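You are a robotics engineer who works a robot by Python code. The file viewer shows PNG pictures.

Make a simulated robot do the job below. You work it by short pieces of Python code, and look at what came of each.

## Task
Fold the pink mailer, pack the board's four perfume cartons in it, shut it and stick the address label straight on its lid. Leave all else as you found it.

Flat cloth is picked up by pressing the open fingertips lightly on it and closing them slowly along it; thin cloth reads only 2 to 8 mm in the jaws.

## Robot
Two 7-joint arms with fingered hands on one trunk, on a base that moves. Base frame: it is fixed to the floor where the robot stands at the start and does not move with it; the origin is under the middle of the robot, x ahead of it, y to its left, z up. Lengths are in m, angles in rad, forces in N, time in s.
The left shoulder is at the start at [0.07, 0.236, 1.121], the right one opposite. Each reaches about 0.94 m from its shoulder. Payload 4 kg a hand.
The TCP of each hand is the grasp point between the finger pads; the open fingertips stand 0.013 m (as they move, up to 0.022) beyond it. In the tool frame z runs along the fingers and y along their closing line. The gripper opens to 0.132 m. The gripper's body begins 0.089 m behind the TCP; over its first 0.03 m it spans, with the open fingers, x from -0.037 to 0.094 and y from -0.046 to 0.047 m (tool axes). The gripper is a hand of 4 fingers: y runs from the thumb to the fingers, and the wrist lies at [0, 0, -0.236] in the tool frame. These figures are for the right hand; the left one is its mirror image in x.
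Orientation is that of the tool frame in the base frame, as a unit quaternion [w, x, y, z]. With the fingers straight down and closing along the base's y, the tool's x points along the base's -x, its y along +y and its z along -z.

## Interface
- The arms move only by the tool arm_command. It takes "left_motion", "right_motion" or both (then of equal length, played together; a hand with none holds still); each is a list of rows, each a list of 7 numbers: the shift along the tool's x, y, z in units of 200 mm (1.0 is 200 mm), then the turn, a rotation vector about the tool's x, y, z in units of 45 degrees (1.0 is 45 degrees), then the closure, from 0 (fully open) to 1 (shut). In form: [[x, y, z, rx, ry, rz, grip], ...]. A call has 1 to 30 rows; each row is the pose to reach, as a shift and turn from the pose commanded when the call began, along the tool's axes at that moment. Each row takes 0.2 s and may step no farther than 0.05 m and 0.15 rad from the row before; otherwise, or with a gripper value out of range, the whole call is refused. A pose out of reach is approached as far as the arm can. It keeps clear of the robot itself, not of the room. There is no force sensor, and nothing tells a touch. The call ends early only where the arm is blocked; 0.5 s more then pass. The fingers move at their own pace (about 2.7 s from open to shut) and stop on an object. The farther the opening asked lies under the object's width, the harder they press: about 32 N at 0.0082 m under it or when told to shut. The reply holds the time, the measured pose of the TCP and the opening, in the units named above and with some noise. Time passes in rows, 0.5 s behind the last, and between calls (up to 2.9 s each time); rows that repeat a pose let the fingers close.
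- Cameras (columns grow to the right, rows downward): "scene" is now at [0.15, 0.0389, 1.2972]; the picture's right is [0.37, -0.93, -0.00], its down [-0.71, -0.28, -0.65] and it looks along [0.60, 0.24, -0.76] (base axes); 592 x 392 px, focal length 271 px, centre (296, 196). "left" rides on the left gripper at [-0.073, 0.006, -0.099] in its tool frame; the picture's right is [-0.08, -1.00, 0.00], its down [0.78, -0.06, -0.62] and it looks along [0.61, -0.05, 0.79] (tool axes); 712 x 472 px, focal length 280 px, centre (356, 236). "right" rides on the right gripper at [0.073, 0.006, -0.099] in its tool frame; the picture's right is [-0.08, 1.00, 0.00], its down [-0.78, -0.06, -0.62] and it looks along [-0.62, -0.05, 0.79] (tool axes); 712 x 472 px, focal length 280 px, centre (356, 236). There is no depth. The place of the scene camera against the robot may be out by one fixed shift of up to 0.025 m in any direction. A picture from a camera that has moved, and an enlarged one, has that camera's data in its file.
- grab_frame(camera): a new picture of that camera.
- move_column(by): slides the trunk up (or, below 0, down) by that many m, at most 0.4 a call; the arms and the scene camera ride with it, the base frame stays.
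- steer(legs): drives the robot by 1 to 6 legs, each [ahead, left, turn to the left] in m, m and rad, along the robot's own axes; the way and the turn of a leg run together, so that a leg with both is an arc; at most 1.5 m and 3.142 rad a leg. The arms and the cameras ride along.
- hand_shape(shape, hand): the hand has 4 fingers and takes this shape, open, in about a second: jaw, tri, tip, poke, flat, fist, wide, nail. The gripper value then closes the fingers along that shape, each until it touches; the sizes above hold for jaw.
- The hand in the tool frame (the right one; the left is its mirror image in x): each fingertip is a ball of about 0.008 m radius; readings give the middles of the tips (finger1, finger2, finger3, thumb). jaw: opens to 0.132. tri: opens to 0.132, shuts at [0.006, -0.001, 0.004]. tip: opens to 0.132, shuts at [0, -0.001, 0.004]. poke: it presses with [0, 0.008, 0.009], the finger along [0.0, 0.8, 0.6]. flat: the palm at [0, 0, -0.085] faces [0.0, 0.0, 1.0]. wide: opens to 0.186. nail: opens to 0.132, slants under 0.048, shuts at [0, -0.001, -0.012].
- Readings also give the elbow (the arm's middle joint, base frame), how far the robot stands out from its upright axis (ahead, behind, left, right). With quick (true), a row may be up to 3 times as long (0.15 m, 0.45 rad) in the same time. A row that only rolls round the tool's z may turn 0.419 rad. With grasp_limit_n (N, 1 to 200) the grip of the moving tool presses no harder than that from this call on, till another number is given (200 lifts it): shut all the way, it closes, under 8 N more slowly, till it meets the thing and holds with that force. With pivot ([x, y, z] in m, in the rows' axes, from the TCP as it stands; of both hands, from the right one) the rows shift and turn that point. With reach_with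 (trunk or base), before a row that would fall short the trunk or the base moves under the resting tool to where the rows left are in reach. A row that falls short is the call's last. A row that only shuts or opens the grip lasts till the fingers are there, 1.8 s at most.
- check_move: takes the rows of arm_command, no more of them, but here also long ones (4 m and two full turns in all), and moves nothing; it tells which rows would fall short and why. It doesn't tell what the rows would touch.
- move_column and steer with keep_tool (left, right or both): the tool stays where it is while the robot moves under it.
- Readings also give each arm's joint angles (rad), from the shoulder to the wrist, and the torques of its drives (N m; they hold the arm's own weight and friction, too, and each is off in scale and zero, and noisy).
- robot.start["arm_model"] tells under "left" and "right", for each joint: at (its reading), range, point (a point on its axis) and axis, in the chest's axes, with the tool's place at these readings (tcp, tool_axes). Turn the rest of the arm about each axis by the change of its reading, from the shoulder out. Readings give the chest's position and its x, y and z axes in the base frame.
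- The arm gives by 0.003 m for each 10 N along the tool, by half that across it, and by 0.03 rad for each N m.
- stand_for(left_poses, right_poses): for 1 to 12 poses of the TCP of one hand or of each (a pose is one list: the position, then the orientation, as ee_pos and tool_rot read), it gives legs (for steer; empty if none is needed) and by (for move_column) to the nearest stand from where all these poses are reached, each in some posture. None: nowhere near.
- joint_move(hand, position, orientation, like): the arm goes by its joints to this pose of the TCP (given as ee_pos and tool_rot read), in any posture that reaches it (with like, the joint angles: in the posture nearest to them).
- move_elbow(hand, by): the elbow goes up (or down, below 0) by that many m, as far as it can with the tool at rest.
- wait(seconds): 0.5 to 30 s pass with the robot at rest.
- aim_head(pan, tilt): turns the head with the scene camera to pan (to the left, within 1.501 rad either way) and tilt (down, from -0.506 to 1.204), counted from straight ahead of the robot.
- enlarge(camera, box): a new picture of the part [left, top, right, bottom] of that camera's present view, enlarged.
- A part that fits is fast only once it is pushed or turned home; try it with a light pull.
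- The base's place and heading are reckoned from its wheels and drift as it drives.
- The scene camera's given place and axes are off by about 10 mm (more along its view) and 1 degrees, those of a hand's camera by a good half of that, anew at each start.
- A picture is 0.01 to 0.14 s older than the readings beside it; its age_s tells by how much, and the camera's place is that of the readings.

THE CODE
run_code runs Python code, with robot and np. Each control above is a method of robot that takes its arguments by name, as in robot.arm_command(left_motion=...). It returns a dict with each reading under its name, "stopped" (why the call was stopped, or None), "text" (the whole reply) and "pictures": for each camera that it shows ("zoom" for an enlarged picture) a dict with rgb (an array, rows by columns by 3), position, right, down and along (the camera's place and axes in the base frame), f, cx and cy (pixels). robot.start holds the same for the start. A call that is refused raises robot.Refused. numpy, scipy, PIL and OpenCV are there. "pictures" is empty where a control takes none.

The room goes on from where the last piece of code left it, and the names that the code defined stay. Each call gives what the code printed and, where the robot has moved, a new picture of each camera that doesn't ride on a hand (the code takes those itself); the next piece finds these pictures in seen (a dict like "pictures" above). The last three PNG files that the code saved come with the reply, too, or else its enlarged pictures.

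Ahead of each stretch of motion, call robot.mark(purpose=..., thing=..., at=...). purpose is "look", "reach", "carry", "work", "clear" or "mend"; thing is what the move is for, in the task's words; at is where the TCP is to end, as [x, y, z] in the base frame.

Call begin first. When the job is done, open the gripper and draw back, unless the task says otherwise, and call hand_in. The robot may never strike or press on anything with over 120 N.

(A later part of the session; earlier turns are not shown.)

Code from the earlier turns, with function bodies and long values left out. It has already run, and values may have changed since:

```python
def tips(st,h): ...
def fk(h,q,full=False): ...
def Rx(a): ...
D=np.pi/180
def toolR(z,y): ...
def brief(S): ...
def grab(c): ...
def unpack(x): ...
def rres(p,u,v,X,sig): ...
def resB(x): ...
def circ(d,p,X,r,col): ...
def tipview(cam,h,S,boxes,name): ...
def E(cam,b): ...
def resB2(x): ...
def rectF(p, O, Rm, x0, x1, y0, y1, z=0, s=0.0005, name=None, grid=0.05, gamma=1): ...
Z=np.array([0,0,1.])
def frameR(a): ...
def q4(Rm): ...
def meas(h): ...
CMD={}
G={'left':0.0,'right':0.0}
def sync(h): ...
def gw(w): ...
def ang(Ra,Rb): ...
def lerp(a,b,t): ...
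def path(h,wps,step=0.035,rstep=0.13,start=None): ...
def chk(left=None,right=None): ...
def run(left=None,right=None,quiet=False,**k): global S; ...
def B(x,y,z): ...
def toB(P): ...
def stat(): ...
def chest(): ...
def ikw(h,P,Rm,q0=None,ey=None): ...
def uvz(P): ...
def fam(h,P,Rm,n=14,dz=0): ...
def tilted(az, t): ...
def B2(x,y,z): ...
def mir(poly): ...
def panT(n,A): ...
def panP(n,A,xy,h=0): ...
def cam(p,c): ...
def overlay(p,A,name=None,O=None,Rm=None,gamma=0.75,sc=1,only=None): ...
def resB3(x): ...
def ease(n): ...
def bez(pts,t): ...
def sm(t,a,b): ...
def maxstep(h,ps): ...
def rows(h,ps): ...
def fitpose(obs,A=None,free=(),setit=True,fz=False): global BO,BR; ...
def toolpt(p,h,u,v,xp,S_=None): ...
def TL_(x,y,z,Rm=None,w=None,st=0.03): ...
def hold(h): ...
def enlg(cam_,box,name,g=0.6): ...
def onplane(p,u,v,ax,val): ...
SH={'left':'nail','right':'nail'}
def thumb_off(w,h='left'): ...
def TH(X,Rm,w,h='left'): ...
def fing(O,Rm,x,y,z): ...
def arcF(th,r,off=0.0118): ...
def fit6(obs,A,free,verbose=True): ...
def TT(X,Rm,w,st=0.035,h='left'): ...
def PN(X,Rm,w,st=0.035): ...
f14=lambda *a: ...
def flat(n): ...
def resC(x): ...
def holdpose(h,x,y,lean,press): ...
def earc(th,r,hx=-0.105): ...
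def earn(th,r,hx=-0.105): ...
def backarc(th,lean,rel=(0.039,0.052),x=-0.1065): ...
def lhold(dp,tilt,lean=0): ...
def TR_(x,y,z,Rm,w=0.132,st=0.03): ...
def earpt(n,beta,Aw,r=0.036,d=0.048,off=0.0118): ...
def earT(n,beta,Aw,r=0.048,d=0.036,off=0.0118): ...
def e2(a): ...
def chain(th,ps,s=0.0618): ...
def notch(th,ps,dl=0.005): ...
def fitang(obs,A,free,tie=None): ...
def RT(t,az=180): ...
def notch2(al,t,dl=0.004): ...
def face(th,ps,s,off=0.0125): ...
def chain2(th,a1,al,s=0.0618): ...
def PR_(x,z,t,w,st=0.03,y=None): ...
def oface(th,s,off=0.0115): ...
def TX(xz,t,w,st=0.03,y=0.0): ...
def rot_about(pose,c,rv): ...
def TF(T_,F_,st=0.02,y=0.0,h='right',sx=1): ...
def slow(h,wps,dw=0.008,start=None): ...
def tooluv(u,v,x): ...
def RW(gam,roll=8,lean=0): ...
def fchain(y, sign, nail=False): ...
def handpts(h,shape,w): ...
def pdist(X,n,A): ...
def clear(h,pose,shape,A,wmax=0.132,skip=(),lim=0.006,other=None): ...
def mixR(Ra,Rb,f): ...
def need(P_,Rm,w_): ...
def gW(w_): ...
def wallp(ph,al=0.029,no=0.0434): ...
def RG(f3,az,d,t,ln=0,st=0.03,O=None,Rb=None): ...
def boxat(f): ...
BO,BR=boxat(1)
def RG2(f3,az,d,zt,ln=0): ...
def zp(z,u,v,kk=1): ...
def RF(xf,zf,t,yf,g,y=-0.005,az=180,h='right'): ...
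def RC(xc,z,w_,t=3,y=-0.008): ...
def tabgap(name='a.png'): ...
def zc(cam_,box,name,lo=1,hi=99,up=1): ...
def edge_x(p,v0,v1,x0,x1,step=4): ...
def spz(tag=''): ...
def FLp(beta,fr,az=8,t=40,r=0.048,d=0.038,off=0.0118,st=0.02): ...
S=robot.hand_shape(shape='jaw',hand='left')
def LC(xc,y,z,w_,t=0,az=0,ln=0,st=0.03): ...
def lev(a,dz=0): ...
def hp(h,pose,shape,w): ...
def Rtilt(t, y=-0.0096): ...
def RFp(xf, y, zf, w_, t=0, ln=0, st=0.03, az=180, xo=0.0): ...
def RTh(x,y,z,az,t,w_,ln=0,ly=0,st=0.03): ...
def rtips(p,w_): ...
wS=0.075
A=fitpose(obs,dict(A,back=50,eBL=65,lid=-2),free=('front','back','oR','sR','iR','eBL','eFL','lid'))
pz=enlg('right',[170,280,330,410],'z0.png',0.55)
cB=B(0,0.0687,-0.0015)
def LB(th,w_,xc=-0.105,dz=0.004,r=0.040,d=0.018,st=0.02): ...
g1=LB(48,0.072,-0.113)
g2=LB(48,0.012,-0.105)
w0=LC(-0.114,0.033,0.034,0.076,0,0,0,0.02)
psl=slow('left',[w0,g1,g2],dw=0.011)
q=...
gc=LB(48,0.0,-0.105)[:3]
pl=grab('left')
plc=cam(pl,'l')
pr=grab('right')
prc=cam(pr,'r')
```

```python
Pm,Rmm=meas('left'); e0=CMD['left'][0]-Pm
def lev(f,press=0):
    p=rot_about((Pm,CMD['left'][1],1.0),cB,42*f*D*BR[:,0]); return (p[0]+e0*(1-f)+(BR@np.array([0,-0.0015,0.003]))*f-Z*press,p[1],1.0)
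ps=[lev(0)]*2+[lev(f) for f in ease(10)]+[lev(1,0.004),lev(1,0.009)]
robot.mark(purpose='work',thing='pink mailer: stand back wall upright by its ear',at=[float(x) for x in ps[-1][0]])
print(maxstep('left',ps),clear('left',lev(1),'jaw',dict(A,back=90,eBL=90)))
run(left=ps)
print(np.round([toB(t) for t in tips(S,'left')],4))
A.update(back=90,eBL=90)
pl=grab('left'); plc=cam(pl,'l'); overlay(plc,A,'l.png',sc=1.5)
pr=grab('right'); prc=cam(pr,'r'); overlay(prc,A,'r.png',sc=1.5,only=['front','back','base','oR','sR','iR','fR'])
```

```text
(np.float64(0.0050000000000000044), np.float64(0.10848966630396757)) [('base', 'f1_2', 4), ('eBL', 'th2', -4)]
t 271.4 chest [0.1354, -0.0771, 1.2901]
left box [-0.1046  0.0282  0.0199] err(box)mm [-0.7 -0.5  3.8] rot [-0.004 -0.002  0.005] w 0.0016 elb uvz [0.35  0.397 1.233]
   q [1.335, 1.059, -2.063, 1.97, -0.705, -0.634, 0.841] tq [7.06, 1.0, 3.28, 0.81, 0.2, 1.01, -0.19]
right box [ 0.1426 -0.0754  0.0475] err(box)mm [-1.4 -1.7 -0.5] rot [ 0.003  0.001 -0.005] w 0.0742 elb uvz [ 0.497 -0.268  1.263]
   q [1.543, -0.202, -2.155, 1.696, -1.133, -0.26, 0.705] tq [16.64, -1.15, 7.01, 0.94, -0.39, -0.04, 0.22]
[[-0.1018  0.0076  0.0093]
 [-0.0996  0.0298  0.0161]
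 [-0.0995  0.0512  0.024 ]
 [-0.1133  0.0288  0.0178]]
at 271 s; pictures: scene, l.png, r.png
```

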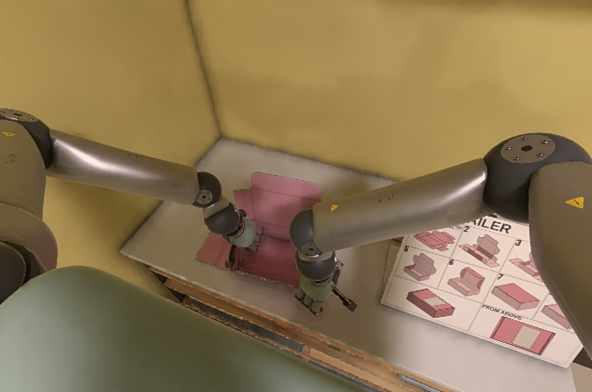

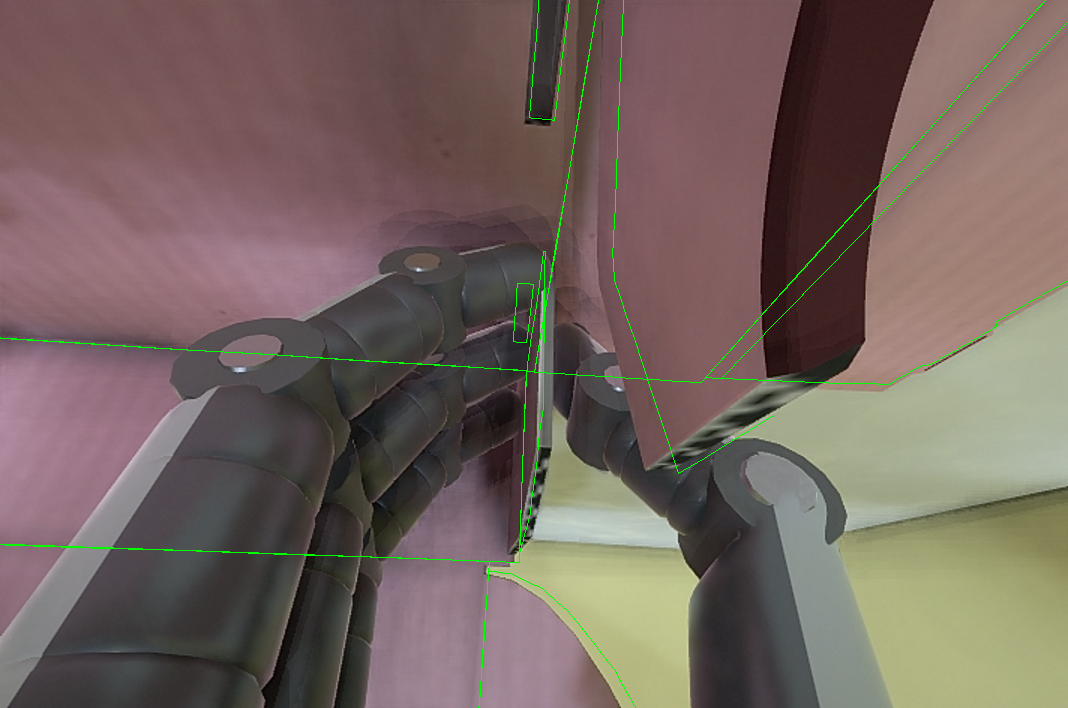

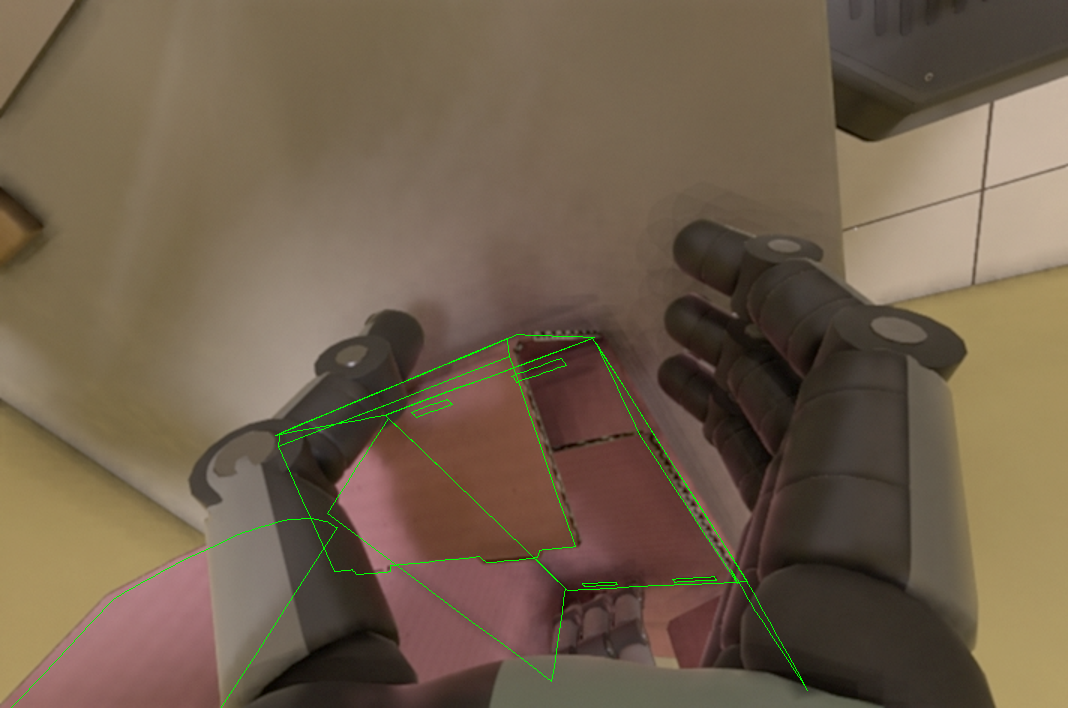

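```python
def spine_pt(th,a1,off=0.0115):
    return np.array([0.1077,-0.0015])+0.0623*e2(th)+0.003*e2(th+a1)+off*e2(th+a1-90)
yT=-0.0135
wp=[RTh(0.162,-0.024,0.051,240,-12,wS,st=0.008),RTh(0.160,yT,0.050,240,-12,wS,st=0.006)]
for th,a1 in ((57,33),(64,33),(71,33),(78,34),(84,35),(89,36)):
    x,z=spine_pt(th,a1); wp.append(RTh(x+0.001,yT,z,240,-12,wS,st=0.01))
ps=path('right',wp)
robot.mark(purpose='work',thing='pink mailer: right side wall up, front wall in',at=[float(x) for x in ps[-1][0]])
run(right=ps)
print(np.round([toB(t) for t in tips(S,'right')],4))
A.update(front=87,oR=88,sR=36,iR=66,eFR=90,eBR=90)
pl=grab('left'); plc=cam(pl,'l'); overlay(plc,A,'l.png',sc=1.5,only=['front','back','base','eFL'])
pr=grab('right'); prc=cam(pr,'r'); overlay(prc,A,'r.png',sc=1.5,only=['front','back','base','oR','sR','iR','fR'])
```

```text
t 273.9 chest [0.1354, -0.0768, 1.2899]
left box [-0.1045  0.0284  0.0197] err(box)mm [-0.6 -0.3  3.6] rot [-0.004 -0.002  0.005] w 0.0024 elb uvz [0.352 0.401 1.229]
   q [1.335, 1.059, -2.063, 1.97, -0.707, -0.635, 0.841] tq [7.84, 0.95, 3.6, 0.8, 0.23, 0.84, -0.15]
right box [ 0.0929 -0.056   0.0635] err(box)mm [-0.7 -1.1 -0.3] rot [-0.003 -0.003 -0.001] w 0.0753 elb uvz [ 0.484 -0.234  1.254]
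   q [1.506, -0.295, -2.059, 1.513, -1.227, -0.202, 0.654] tq [17.33, -0.5, 7.88, 0.4, -0.03, -0.39, 0.3]
[[ 0.0914 -0.1047  0.0477]
 [ 0.0715 -0.0927  0.0495]
 [ 0.0511 -0.0823  0.048 ]
 [ 0.1166 -0.0152  0.0693]]
at 274 s; pictures: scene, l.png, r.png
```

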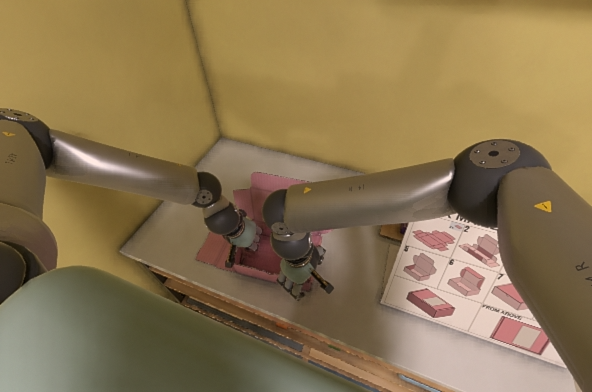

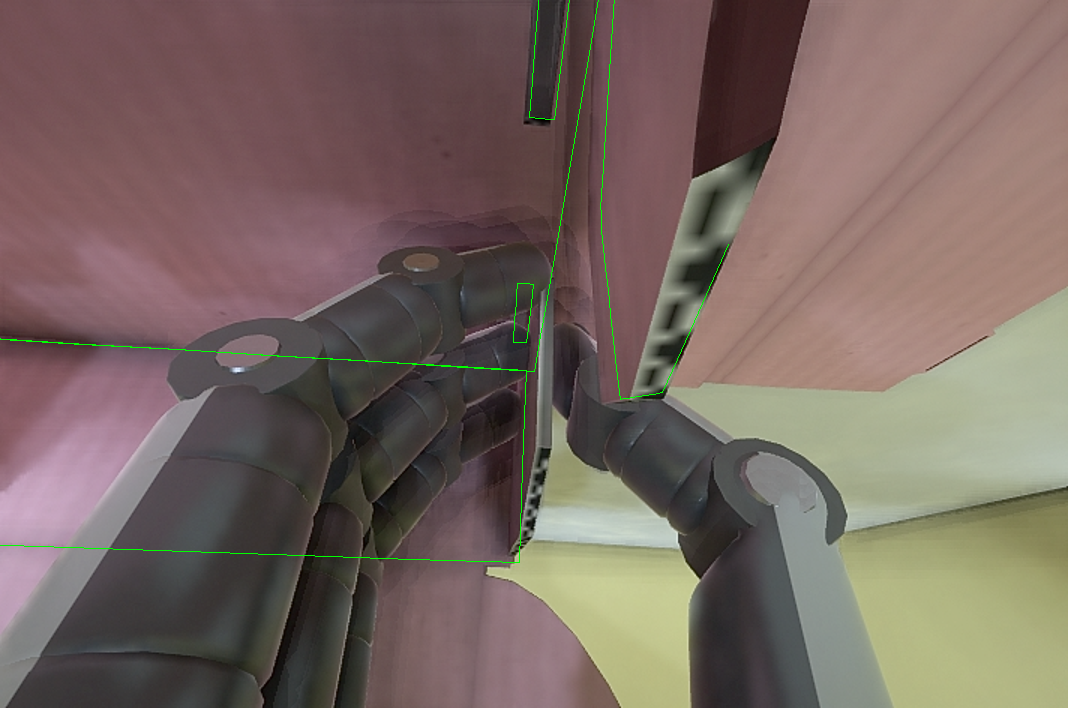

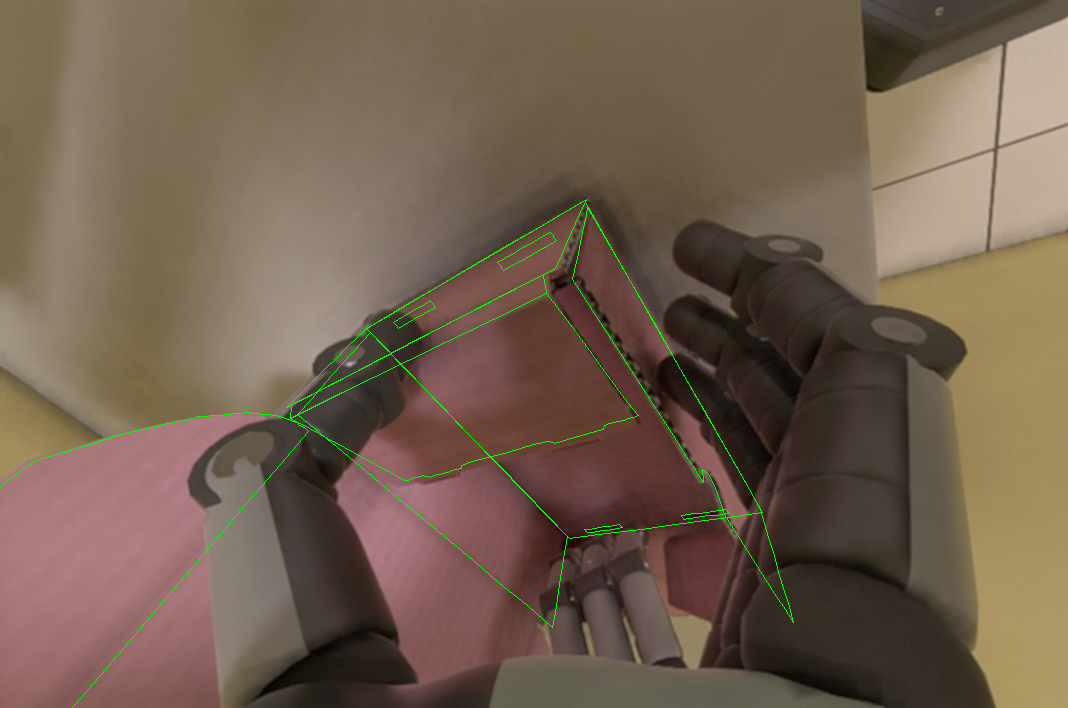

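```python
yT=-0.012
wp=[RTh(0.113,yT,0.0715,240,-12,wS,st=0.005),RTh(0.108,yT,0.072,240,-12,wS,st=0.003),RTh(0.1035,yT,0.070,240,-12,wS,st=0.003),RTh(0.102,yT,0.064,240,-12,wS,st=0.003)]
ps=path('right',wp)
robot.mark(purpose='work',thing='pink mailer: press the right spine down',at=[float(x) for x in ps[-1][0]])
run(right=ps)
print(np.round([toB(t) for t in tips(S,'right')],4))
A.update(front=88,oR=90,sR=75,iR=66)
pr=grab('right'); prc=cam(pr,'r'); overlay(prc,A,'r.png',sc=1.5,only=['front','back','base','oR','sR','iR','fR'])
pz=enlg('right',[200,130,420,300],'z0.png',0.55)
```

```text
t 276.2 chest [0.1344, -0.0798, 1.2901]
left box [-0.1047  0.0285  0.0197] err(box)mm [-0.8 -0.2  3.6] rot [-0.001 -0.     0.005] w 0.0024 elb uvz [0.352 0.401 1.229]
   q [1.333, 1.059, -2.063, 1.965, -0.702, -0.634, 0.838] tq [8.23, 0.65, 3.76, 1.34, 0.26, 1.13, -0.08]
right box [ 0.081  -0.055   0.0638] err(box)mm [ 2.9 -1.7  5.8] rot [ 0.022 -0.011 -0.02 ] w 0.0753 elb uvz [ 0.48  -0.217  1.25 ]
   q [1.492, -0.346, -2.063, 1.456, -1.246, -0.206, 0.674] tq [13.8, -4.37, 8.29, -0.07, 3.58, -0.83, -0.19]
[[ 0.0787 -0.1033  0.0467]
 [ 0.059  -0.091   0.0487]
 [ 0.0384 -0.0809  0.048 ]
 [ 0.1068 -0.0128  0.0724]]
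at 277 s; pictures: scene, r.png, z0.png
```

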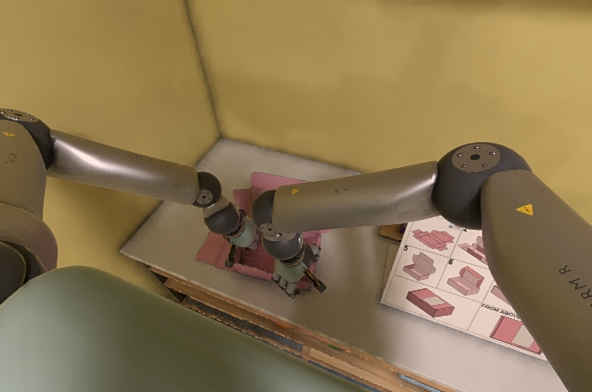

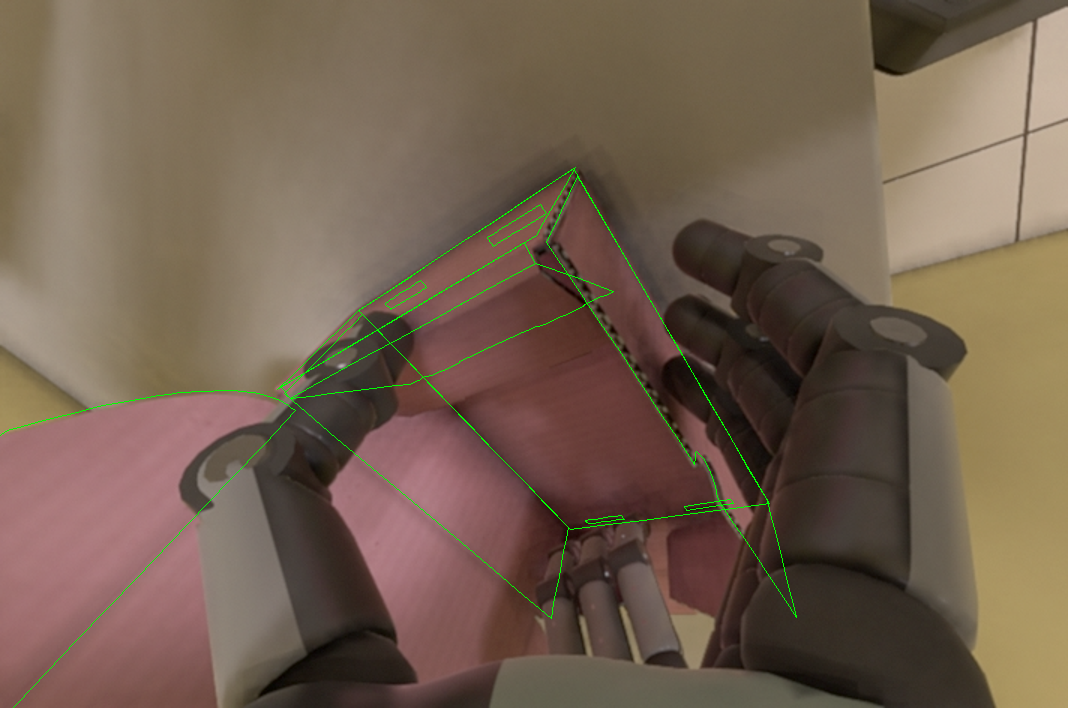

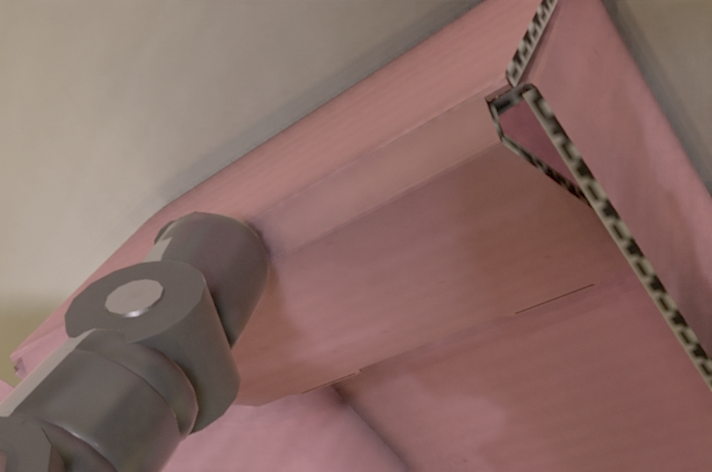

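```python
def innerfit(pr_,pts):
    prc_=cam(pr_,'r'); return fitang([(n,prc_,u,v) for n,u,v in pts],dict(A,oR=90),free=('sR',))
wp=[RTh(0.0995,yT,0.059,240,-12,wS,st=0.003),RTh(0.0985,yT,0.054,240,-12,wS,st=0.003)]
ps=path('right',wp)
run(right=ps)
print(np.round([toB(t) for t in tips(S,'right')],4))
pr=grab('right'); prc=cam(pr,'r'); overlay(prc,dict(A,sR=88),'r.png',sc=1.5,only=['front','back','base','oR','sR','iR','fR'])
pz=enlg('right',[200,130,420,300],'z0.png',0.55)
```

```text
t 278.2 chest [0.1327, -0.0805, 1.2906]
left box [-0.1048  0.0284  0.0198] err(box)mm [-0.8 -0.3  3.7] rot [-0.     0.004  0.006] w 0.0024 elb uvz [0.35  0.398 1.232]
   q [1.332, 1.056, -2.063, 1.96, -0.7, -0.632, 0.836] tq [7.71, 0.98, 3.64, 3.02, 0.31, 1.44, -0.14]
right box [ 0.08   -0.054   0.0602] err(box)mm [ 5.4 -0.6 12.2] rot [ 0.05  -0.024 -0.024] w 0.0754 elb uvz [ 0.475 -0.215  1.247]
   q [1.484, -0.368, -2.075, 1.44, -1.257, -0.229, 0.691] tq [7.99, -4.18, 6.4, -1.08, 6.38, -0.55, -0.28]
[[ 0.0777 -0.1017  0.0417]
 [ 0.0581 -0.0894  0.0438]
 [ 0.0375 -0.0792  0.0432]
 [ 0.1058 -0.0121  0.0703]]
at 279 s; pictures: scene, r.png, z0.png
```

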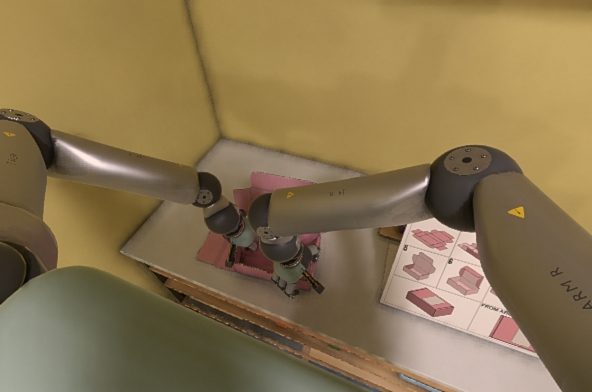

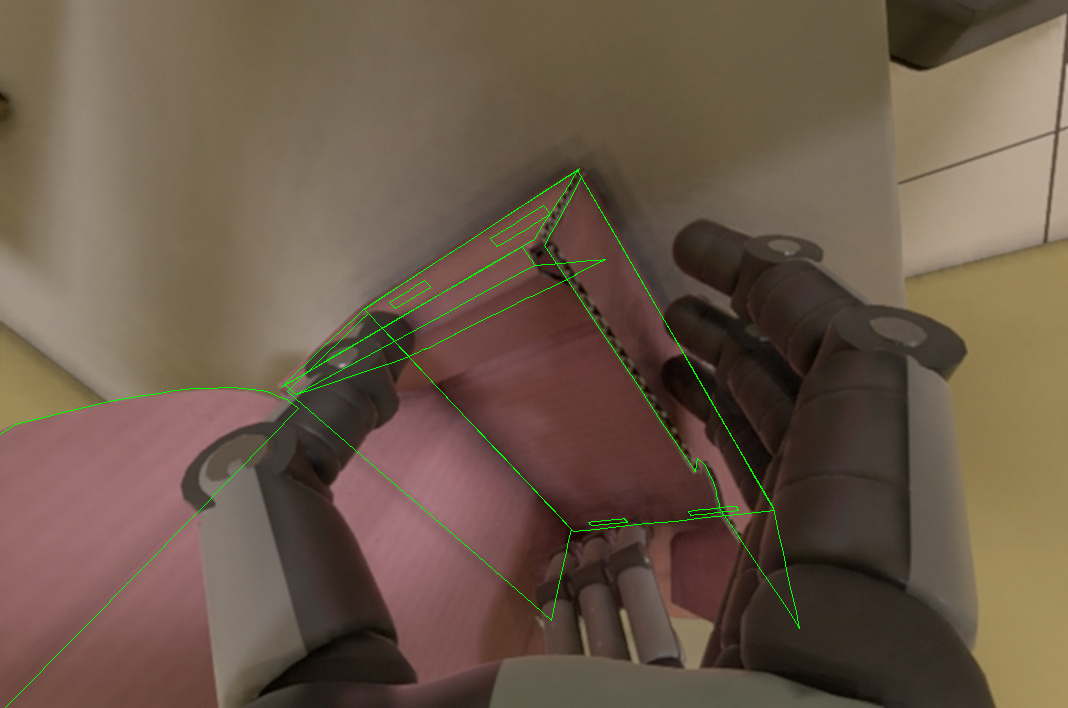

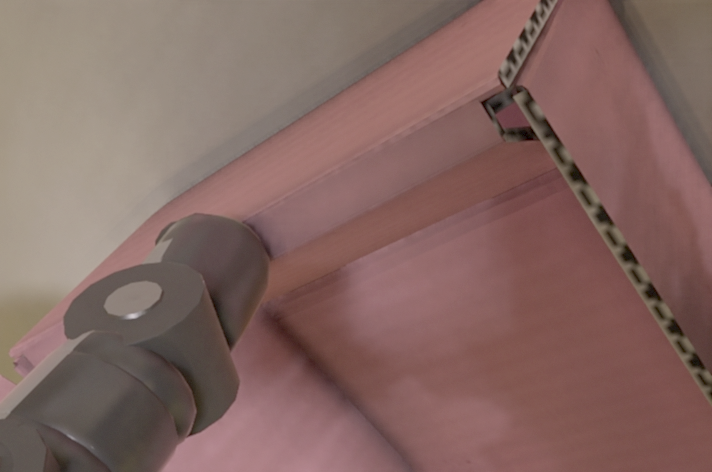

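```python
def jac(h,q,off):
    c,Ac=chest(); J=np.zeros((3,7))
    def pt(q): p,r=fk(h,q); return Ac@(p+r@np.array(off))
    for i in range(7):
        d=np.zeros(7); d[i]=1e-4; J[:,i]=(pt(q+d)-pt(q-d))/2e-4
    return J
def force(h,tq0,off=(0,0,0)):
    q=np.array(S[h+'_joint angles']); J=jac(h,q,off); dt=np.array(S[h+'_joint torques'])-np.array(tq0)
    W=1/np.array([1.5,1.5,1.2,1.0,0.5,0.4,0.2])
    F=np.linalg.lstsq((J*W).T,dt*W,rcond=None)[0]; return np.round(F@BR,1),np.round(dt-J.T@F,1)
tqR0=[17.33,-0.5,7.88,0.4,-0.03,-0.39,0.3]
print(force('right',tqR0,(0,-0.048,0.004)))
pr=grab('right'); prc=cam(pr,'r'); overlay(prc,dict(A,sR=90),'r.png',sc=1.5,only=['front','back','base','oR','sR','iR','fR'])
pz=enlg('right',[300,130,420,230],'z0.png',0.55); overlay(cam(pz,'r'),dict(A,sR=90),'z1.png',only=['front','oR','sR','iR'],gamma=0.55)
```

```text
(array([-13.9,  10.3, -33.7]), array([-0.4, -1.2, -0.3, -0.4,  0. , -0.2,  0.2]))
at 280 s; pictures: r.png, z0.png, z1.png
```

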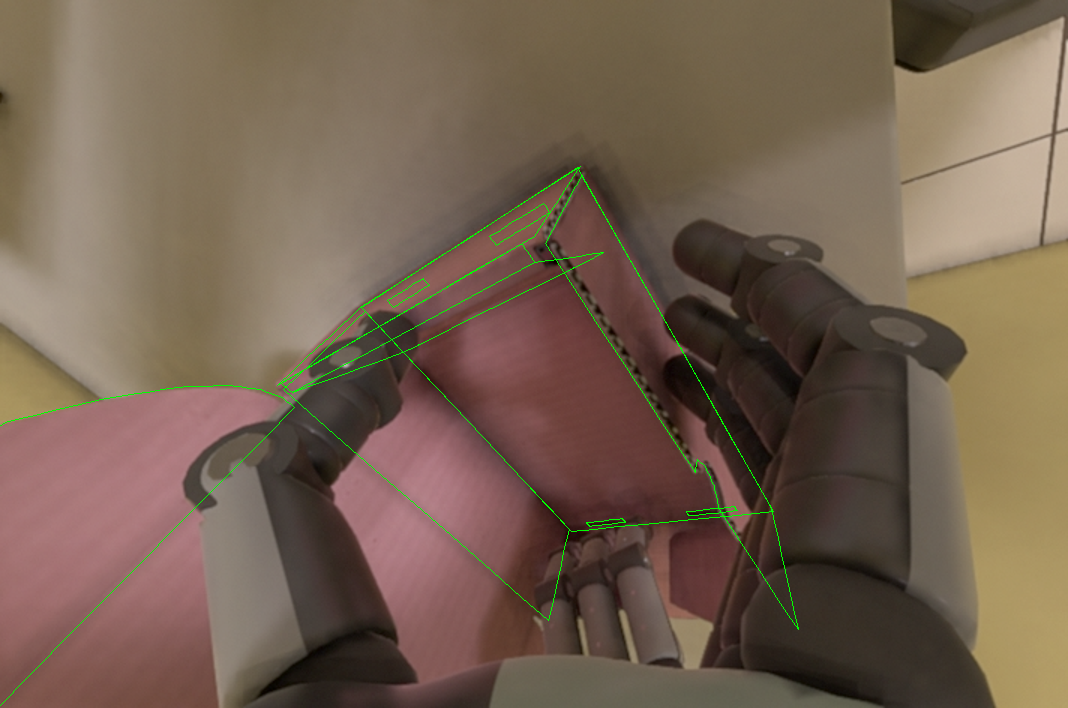

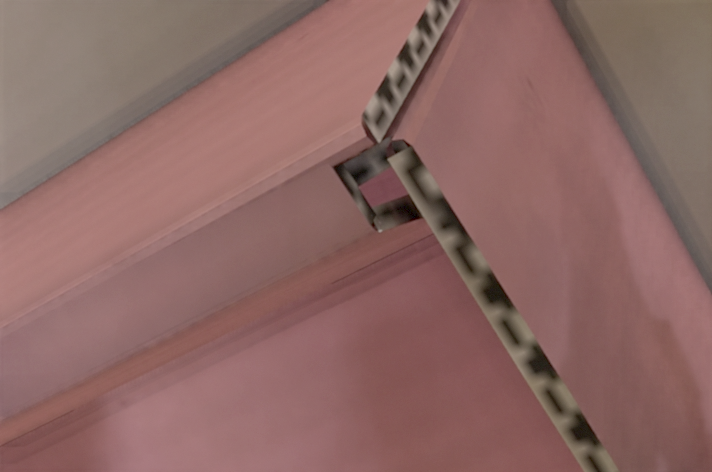

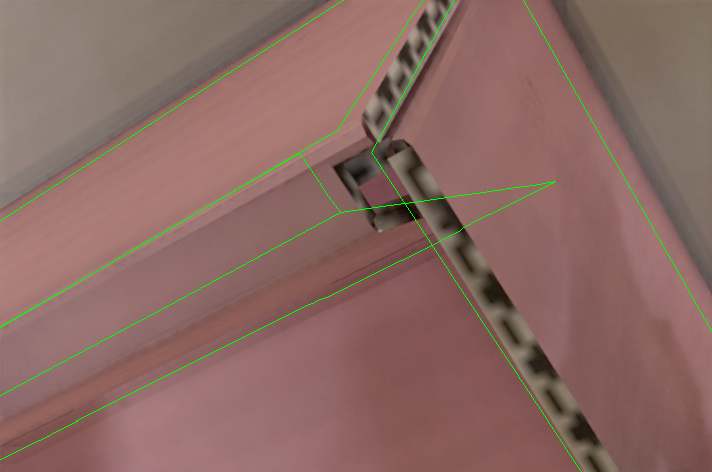

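```python
A.update(sR=90,iR=67,front=88)
azs=np.linspace(240,300,10)[1:]
ps=[RTh(0.0985+0.004*f,yT-0.002*f,0.054,az,-12+4*f,wS)[:3] for az,f in zip(azs,np.linspace(0,1,10)[1:])]
print(maxstep('right',ps)); chk(right=ps)
Rfin=RTh(0.1055,-0.012,0.0705,300,-8,wS)[:3]
wN=0.042
def LO(x,y,z,t=6,ln=10,az=0,w_=wN,st=0.03):
    # left nail shape: pose from the mid-point of the two outer finger tips
    Rm=BR@Rx(ln*D)@tilted(az,t); yy=np.interp(w_,[0,0.042,0.132],[0.078,0.1,0.103])
    return (B(x,y,z)-Rm@np.array([0,yy,0.005]),Rm,gw(w_),st)
q=S['left_joint angles']
for x,y,z,t,ln in ((0.06,0.015,0.02,6,8),(0.092,0.015,0.02,6,8),(0.092,0.015,0.022,10,8),(0.092,0.01,0.02,8,5)):
    p=LO(x,y,z,t,ln); q,ep,er,pts=ikw('left',p[0],p[1],q)
    print(x,y,z,t,ln,clear('left',p[:3],'nail',dict(A,iR=67 if x<0.07 else 90,eBL=70),other=('right',Rfin,'jaw',0.132),lim=0.012),round(ep,4),uvz(pts[3]))
```

```text
(np.float64(0.006070249797086524), np.float64(0.11661327296341213))
every row is in reach
right fingertips at the last pose, as now bent (base frame): [[0.479, 0.102, 0.793], [0.459, 0.113, 0.794], [0.438, 0.123, 0.793], [0.506, 0.193, 0.809]]
0.06 0.015 0.02 6 8 [('eFL', 'th0', 6), ('eBL', 'th0', 3)] 0.0 [0.36  0.373 1.185]
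0.092 0.015 0.02 6 8 [('eFR', 'f1_2', 7), ('eBR', 'f3_2', 7), ('oR', 'f1_2', 10), ('iR', 'f1_2', 1), ('hand', 'f1_2', 'th2', 19)] 0.0 [0.382 0.354 1.182]
0.092 0.015 0.022 10 8 [('base', 'th1', 4), ('eFR', 'f1_2', 8), ('eBR', 'f3_2', 8), ('oR', 'f1_2', 11), ('iR', 'f1_2', 2), ('table', 'th1', 7), ('hand', 'f1_2', 'th2', 19)] 0.0 [0.362 0.365 1.17 ]
0.092 0.01 0.02 8 5 [('base', 'th1', 8), ('eFR', 'f1_2', 7), ('eBR', 'f3_2', 7), ('oR', 'f1_2', 10), ('iR', 'f1_2', 1), ('table', 'th1', 11), ('hand', 'f1_2', 'th2', 19)] 0.0 [0.38  0.355 1.182]
at 280 s; pictures: scene
```

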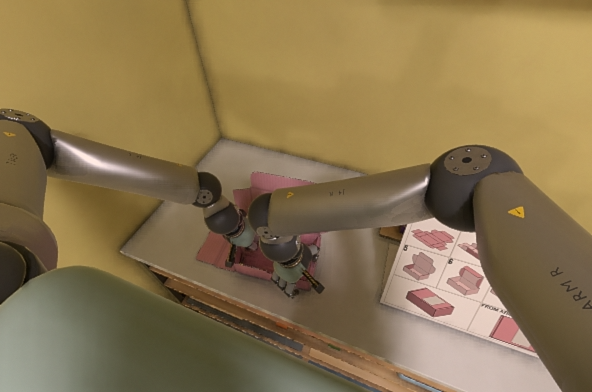

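```python
robot.mark(purpose='work',thing='pink mailer: keep the right spine pressed, make room',at=[float(x) for x in ps[-1][0]])
run(right=ps)
print(np.round([toB(t) for t in tips(S,'right')],4))
print(force('right',tqR0,(0,-0.048,0.004)))
pr=grab('right'); prc=cam(pr,'r'); overlay(prc,dict(A,sR=90),'r.png',sc=1.5,only=['front','back','base','oR','sR','iR','fR'])
```

```text
t 281.9 chest [0.1334, -0.0792, 1.2957]
left box [-0.1048  0.0284  0.0197] err(box)mm [-0.8 -0.3  3.6] rot [-0.001  0.002  0.006] w 0.0024 elb uvz [0.356 0.399 1.236]
   q [1.323, 1.052, -2.066, 1.951, -0.686, -0.634, 0.829] tq [7.48, 0.98, 3.67, 1.96, 0.46, 0.99, -0.18]
right box [ 0.1268 -0.0507  0.0659] err(box)mm [ 0.2  5.  14.6] rot [ 0.065  0.022 -0.02 ] w 0.0697 elb uvz [ 0.505 -0.314  1.279]
   q [1.573, -0.068, -2.14, 1.745, -0.932, -0.284, -0.431] tq [3.66, -3.52, 1.6, 3.21, 1.28, 3.01, -0.18]
[[ 0.1678 -0.0771  0.0503]
 [ 0.1473 -0.088   0.0519]
 [ 0.1277 -0.0993  0.0506]
 [ 0.1054 -0.0135  0.0701]]
(array([ -8.4,  -2.3, -32. ]), array([ 0.2,  1.2,  0. , -0. ,  0.2,  0.1, -0.1]))
at 282 s; pictures: scene, r.png
```

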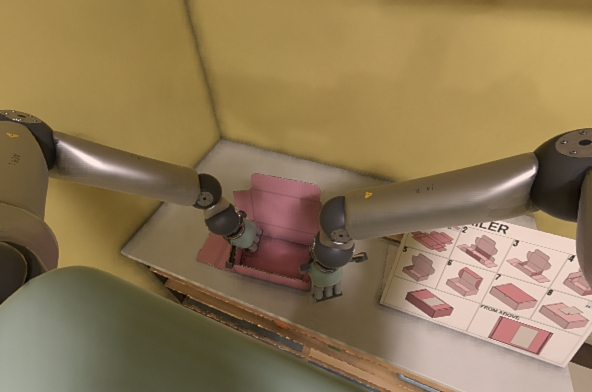

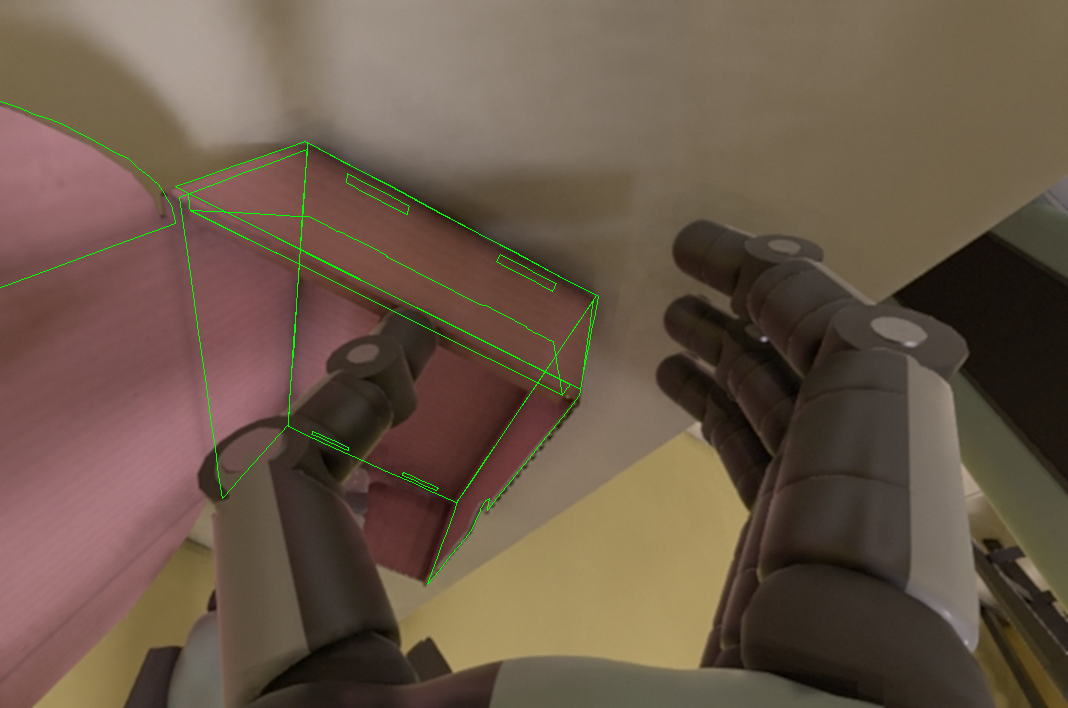

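```python
pf=LO(0.066,0.012,0.024,7,7,st=0.02)
robot.mark(purpose='reach',thing='pink mailer: foot of the right inner wall',at=[float(x) for x in pf[0]])
P0,R0=CMD['left']
pR=RTh(0.1035,-0.0135,0.054,300,-8,wS)[:3]
run(left=[(P0+Z*0.005,R0,1.0),(P0+Z*0.010,R0,gw(0.012))],right=[pR],quiet=True)
S=robot.hand_shape(shape='nail',hand='left'); SH['left']='nail'; G['left']=0.0
print(np.round([toB(t) for t in tips(S,'left')],4))
P0,R0=CMD['left']
w1=(P0+BR@np.array([0.004,-0.012,0.06]),mixR(R0,pf[1],0.6),gw(0.10),0.03)
w2=LO(0.055,0.008,0.085,7,7,w_=0.05,st=0.03)
w3=LO(0.066,0.012,0.05,7,7,w_=wN,st=0.025)
ps=path('left',[w1,w2,w3,pf])
A.update(front=86,back=86,eBL=70,eFL=82)
for p in ps: print(np.round(toB(p[0]),3),clear('left',p,'nail',A,other=('right',(*meas('right'),G['right']),'jaw',0.132)))
```

```text
[[-0.0089  0.0054  0.0185]
 [-0.0325  0.0309  0.0152]
 [-0.0115  0.0482  0.0334]
 [-0.1758  0.0295  0.017 ]]
[-0.103  0.025  0.046] []
[-0.101  0.021  0.066] []
[-0.1    0.017  0.086] []
[-0.089  0.015  0.084] []
[-0.078  0.014  0.083] []
[-0.067  0.012  0.081] []
[-0.056  0.01   0.079] []
[-0.045  0.009  0.078] []
[-0.039  0.011  0.06 ] []
[-0.034  0.013  0.043] []
[-0.034  0.013  0.03 ] []
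[-0.034  0.013  0.017] []
at 284 s; pictures: scene
```

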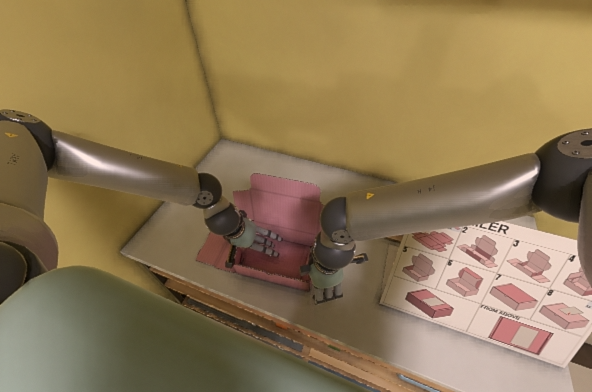

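```python
run(left=ps)
print(np.round([toB(t) for t in tips(S,'left')],4)); print(np.round(S['left_fingertips'],4))
print(np.round([toB(t) for t in tips(S,'right')],4)); print(force('right',tqR0,(0,-0.048,0.004)))
pl=grab('left'); plc=cam(pl,'l'); overlay(plc,A,'l.png',sc=1.5,only=['front','back','base','iR','sR'])
psn=enlg('scene',[215,200,365,310],'s.png',0.7)
```

```text
t 287.4 chest [0.1353, -0.078, 1.2954]
left box [-0.0337  0.0131  0.0137] err(box)mm [ 0.2  0.2 -3.2] rot [-0.004  0.006 -0.002] w 0.0368 elb uvz [0.393 0.364 1.225]
   q [1.316, 0.902, -1.979, 1.85, -0.845, -0.347, 0.958] tq [15.29, 3.22, 7.91, 2.33, 0.38, 0.11, -0.06]
right box [ 0.1261 -0.0547  0.0663] err(box)mm [-1.5  0.5 15. ] rot [ 0.057  0.025 -0.015] w 0.0748 elb uvz [ 0.507 -0.315  1.28 ]
   q [1.574, -0.063, -2.14, 1.758, -0.93, -0.284, -0.435] tq [6.68, -2.49, 0.76, 0.05, 0.91, 1.4, -0.03]
[[ 0.0653 -0.0127  0.0325]
 [-0.0144  0.0113  0.0308]
 [ 0.0645  0.0337  0.0379]
 [-0.0644  0.0123  0.0224]]
[[-0.0232  0.1009 -0.0101]
 [ 0.0003  0.0212 -0.0148]
 [ 0.0235  0.1    -0.01  ]
 [ 0.0002 -0.0295 -0.0123]]
[[ 0.1672 -0.081   0.0508]
 [ 0.1467 -0.092   0.0526]
 [ 0.1273 -0.1034  0.0514]
 [ 0.1032 -0.0139  0.0722]]
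(array([ -8.2,   4.4, -33.4]), array([ 0.5,  0.2, -0.5,  0.2,  0.1, -0. , -0.1]))
at 287 s; pictures: scene, l.png, s.png
```

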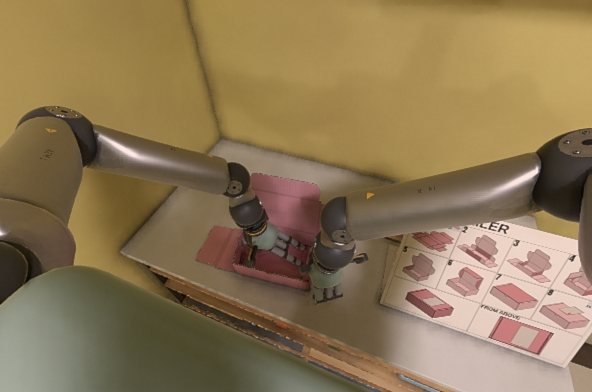

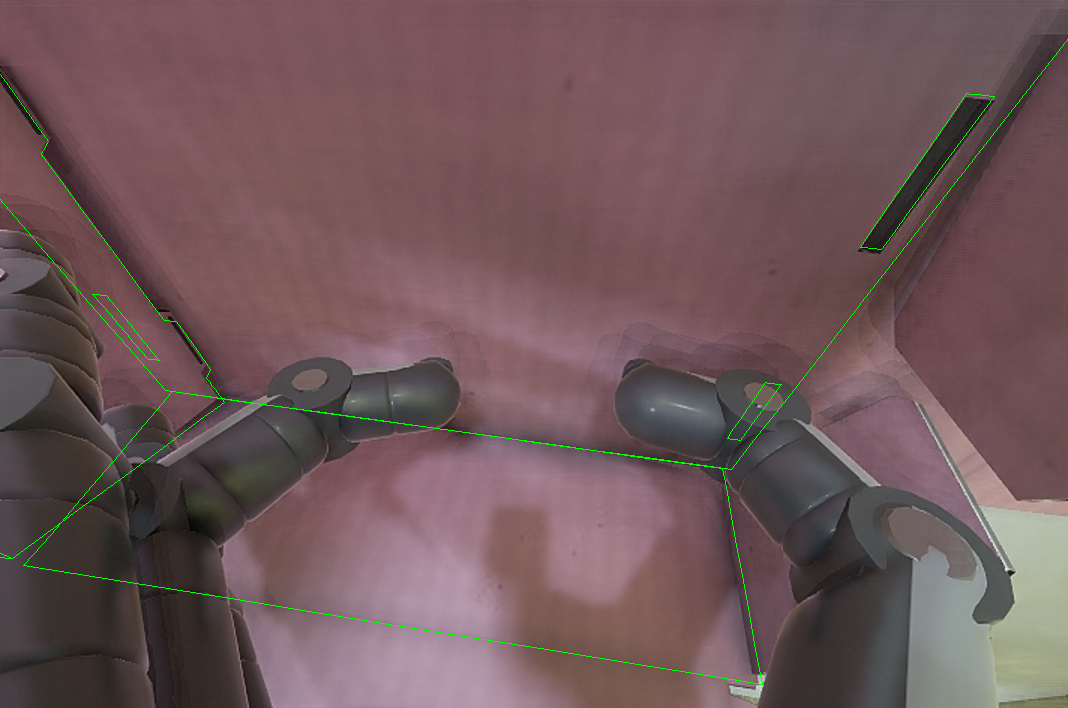

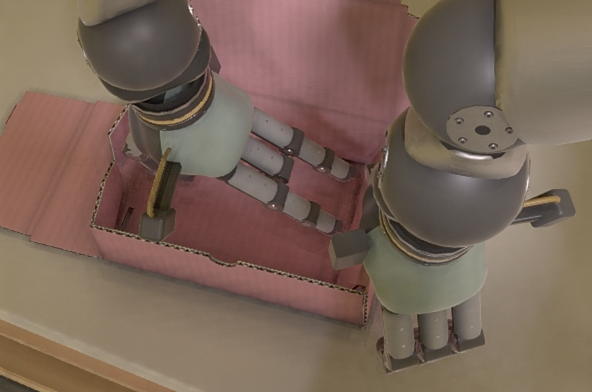

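```python
def LO(x,y,z,t=6,ln=10,az=0,w_=wN,st=0.03):
    Rm=BR@Rx(ln*D)@tilted(az,t); return (B(x,y,z)-Rm@np.array([0,0.1005,-0.010]),Rm,gw(w_),st)
tqL0=list(S['left_joint torques'])
ps=path('left',[LO(0.068,0.008,0.022,1,6,st=0.008),LO(0.078,0.008,0.021,1,6,st=0.005),LO(0.088,0.008,0.021,1,6,st=0.0035)])
pR2=RTh(0.1035,-0.0135,0.058,300,-8,wS)[:3]
robot.mark(purpose='work',thing='pink mailer: push right inner wall tabs into their slots',at=[float(x) for x in ps[-1][0]])
run(left=ps,right=[lerp(pR,pR2,f) for f in (0,0,0.3,0.6,1)])
print(np.round([toB(t) for t in tips(S,'left')],4)); print(force('left',tqL0,(0,0.1,-0.01)))
print(np.round([toB(t) for t in tips(S,'right')],4)); print(force('right',tqR0,(0,-0.048,0.004)))
pl=grab('left'); plc=cam(pl,'l'); overlay(plc,dict(A,iR=85),'l.png',sc=1.5,only=['front','back','base','iR','sR'])
pz=enlg('left',[0,20,200,280],'z0.png',0.7)
```

```text
t 289.3 chest [0.1345, -0.0774, 1.2949]
left box [-0.0203  0.0101  0.0078] err(box)mm [-8.   0.9 -1.5] rot [-0.006 -0.017 -0.008] w 0.0411 elb uvz [0.417 0.337 1.214]
   q [1.312, 0.791, -1.969, 1.813, -0.96, -0.38, 1.07] tq [13.57, -4.8, 10.95, 5.06, 3.82, 1.23, 0.35]
right box [ 0.1272 -0.0536  0.0652] err(box)mm [-0.4  1.6  9.9] rot [ 0.044  0.015 -0.017] w 0.0743 elb uvz [ 0.507 -0.315  1.28 ]
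   q [1.576, -0.063, -2.136, 1.749, -0.939, -0.264, -0.436] tq [9.29, -2.45, 3.48, 1.28, 1.44, 1.2, -0.09]
[[ 0.0741 -0.0144  0.0141]
 [ 0.0081  0.0084  0.0195]
 [ 0.0768  0.0311  0.0216]
 [-0.0515  0.0096  0.018 ]]
(array([ 17.2,   2.8, -10.3]), array([-0.2, -0.2,  0. ,  0.3, -0.2,  0.2,  0.2]))
[[ 0.1684 -0.0802  0.0504]
 [ 0.1479 -0.0911  0.0522]
 [ 0.1284 -0.1025  0.0509]
 [ 0.1043 -0.0127  0.0704]]
(array([ -7.6,   1.4, -23.5]), array([ 0.7,  0.9, -0.6,  0.3,  0.2,  0. , -0.1]))
at 289 s; pictures: scene, l.png, z0.png
```

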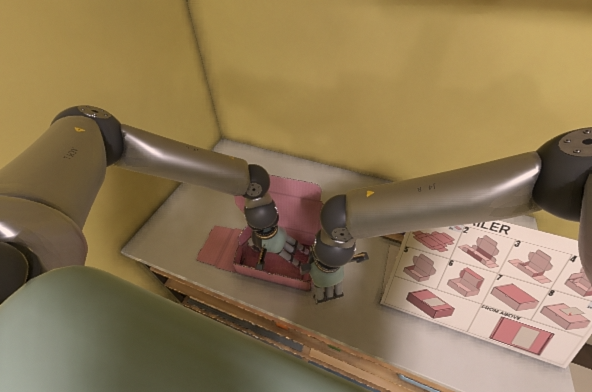

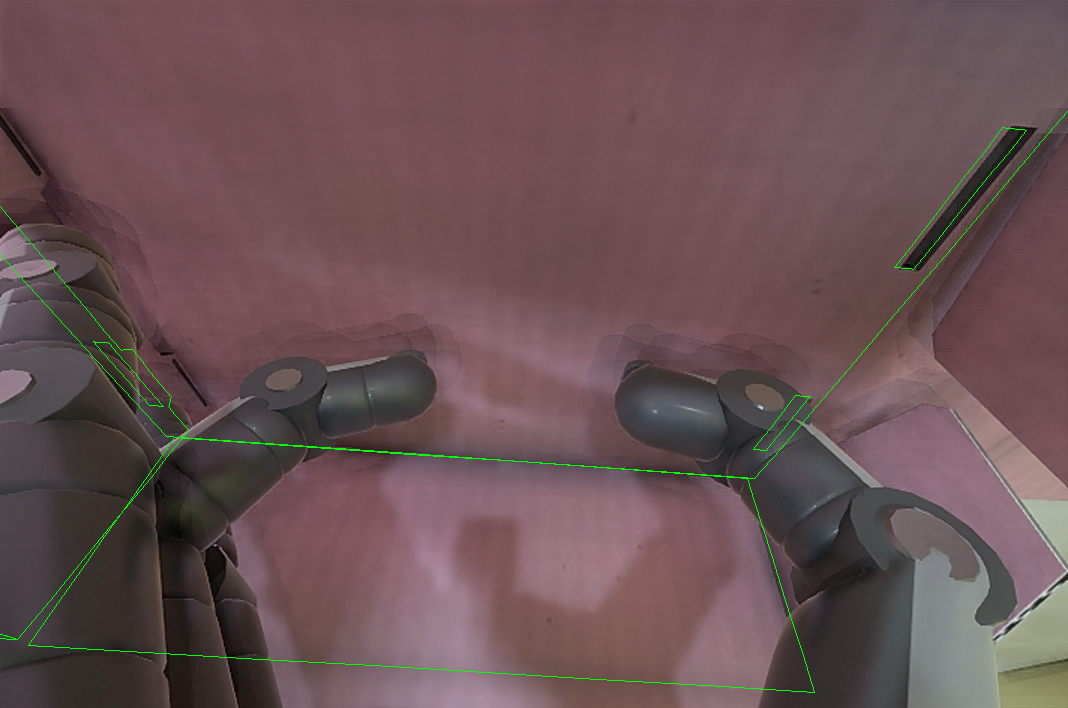

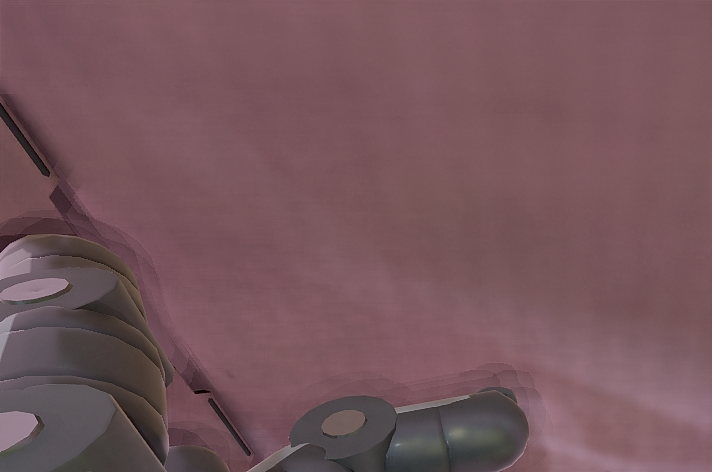

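```python
pL1=LO(0.087,0.008,0.027,1,6)[:3]
pR3=RTh(0.1035,-0.0135,0.0635,300,-8,wS)[:3]
c0=(*CMD['left'],G['left'])
run(left=[lerp(c0,pL1,f) for f in (0.5,1,1,1,1)],right=[lerp(pR2,pR3,f) for f in (0.2,0.5,0.8,1,1)])
print(np.round([toB(t) for t in tips(S,'left')],4)); print(force('left',tqL0,(0,0.1,-0.01)))
print(np.round([toB(t) for t in tips(S,'right')],4)); print(force('right',tqR0,(0,-0.048,0.004)))
pl=grab('left'); plc=cam(pl,'l'); overlay(plc,dict(A,iR=85),'l.png',sc=1.5,only=['front','back','base','iR','sR'])
```

```text
t 291.4 chest [0.1373, -0.0755, 1.2945]
left box [-0.0133  0.0094  0.0118] err(box)mm [-0.   0.2 -3.5] rot [-0.003  0.004  0.003] w 0.0411 elb uvz [0.422 0.33  1.216]
   q [1.321, 0.768, -1.963, 1.831, -1.002, -0.403, 1.127] tq [16.22, 2.82, 7.9, 1.77, 0.23, 0.19, -0.06]
right box [ 0.1268 -0.0571  0.0616] err(box)mm [-0.7 -1.9  0.8] rot [ 0.003 -0.004 -0.005] w 0.0744 elb uvz [ 0.506 -0.308  1.277]
   q [1.573, -0.077, -2.133, 1.724, -0.955, -0.211, -0.45] tq [18.86, 1.06, 8.07, 2.03, -0.24, -0.12, 0.25]
[[ 0.0912 -0.0142  0.0244]
 [ 0.0153  0.008   0.0228]
 [ 0.0904  0.0314  0.0293]
 [-0.0443  0.0085  0.0226]]
(array([-0.6,  0. ,  0.9]), array([ 0.6, -0.7, -0.1, -0.5, -0.1,  0.1, -0. ]))
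[[ 0.1686 -0.0838  0.0487]
 [ 0.1482 -0.0948  0.0505]
 [ 0.1288 -0.1065  0.0494]
 [ 0.1034 -0.0163  0.0647]]
(array([ 2.6, -3.2,  6.5]), array([ 0.4,  1.4, -0.5,  0.5,  0.3, -0. , -0.1]))
at 291 s; pictures: scene, l.png
```

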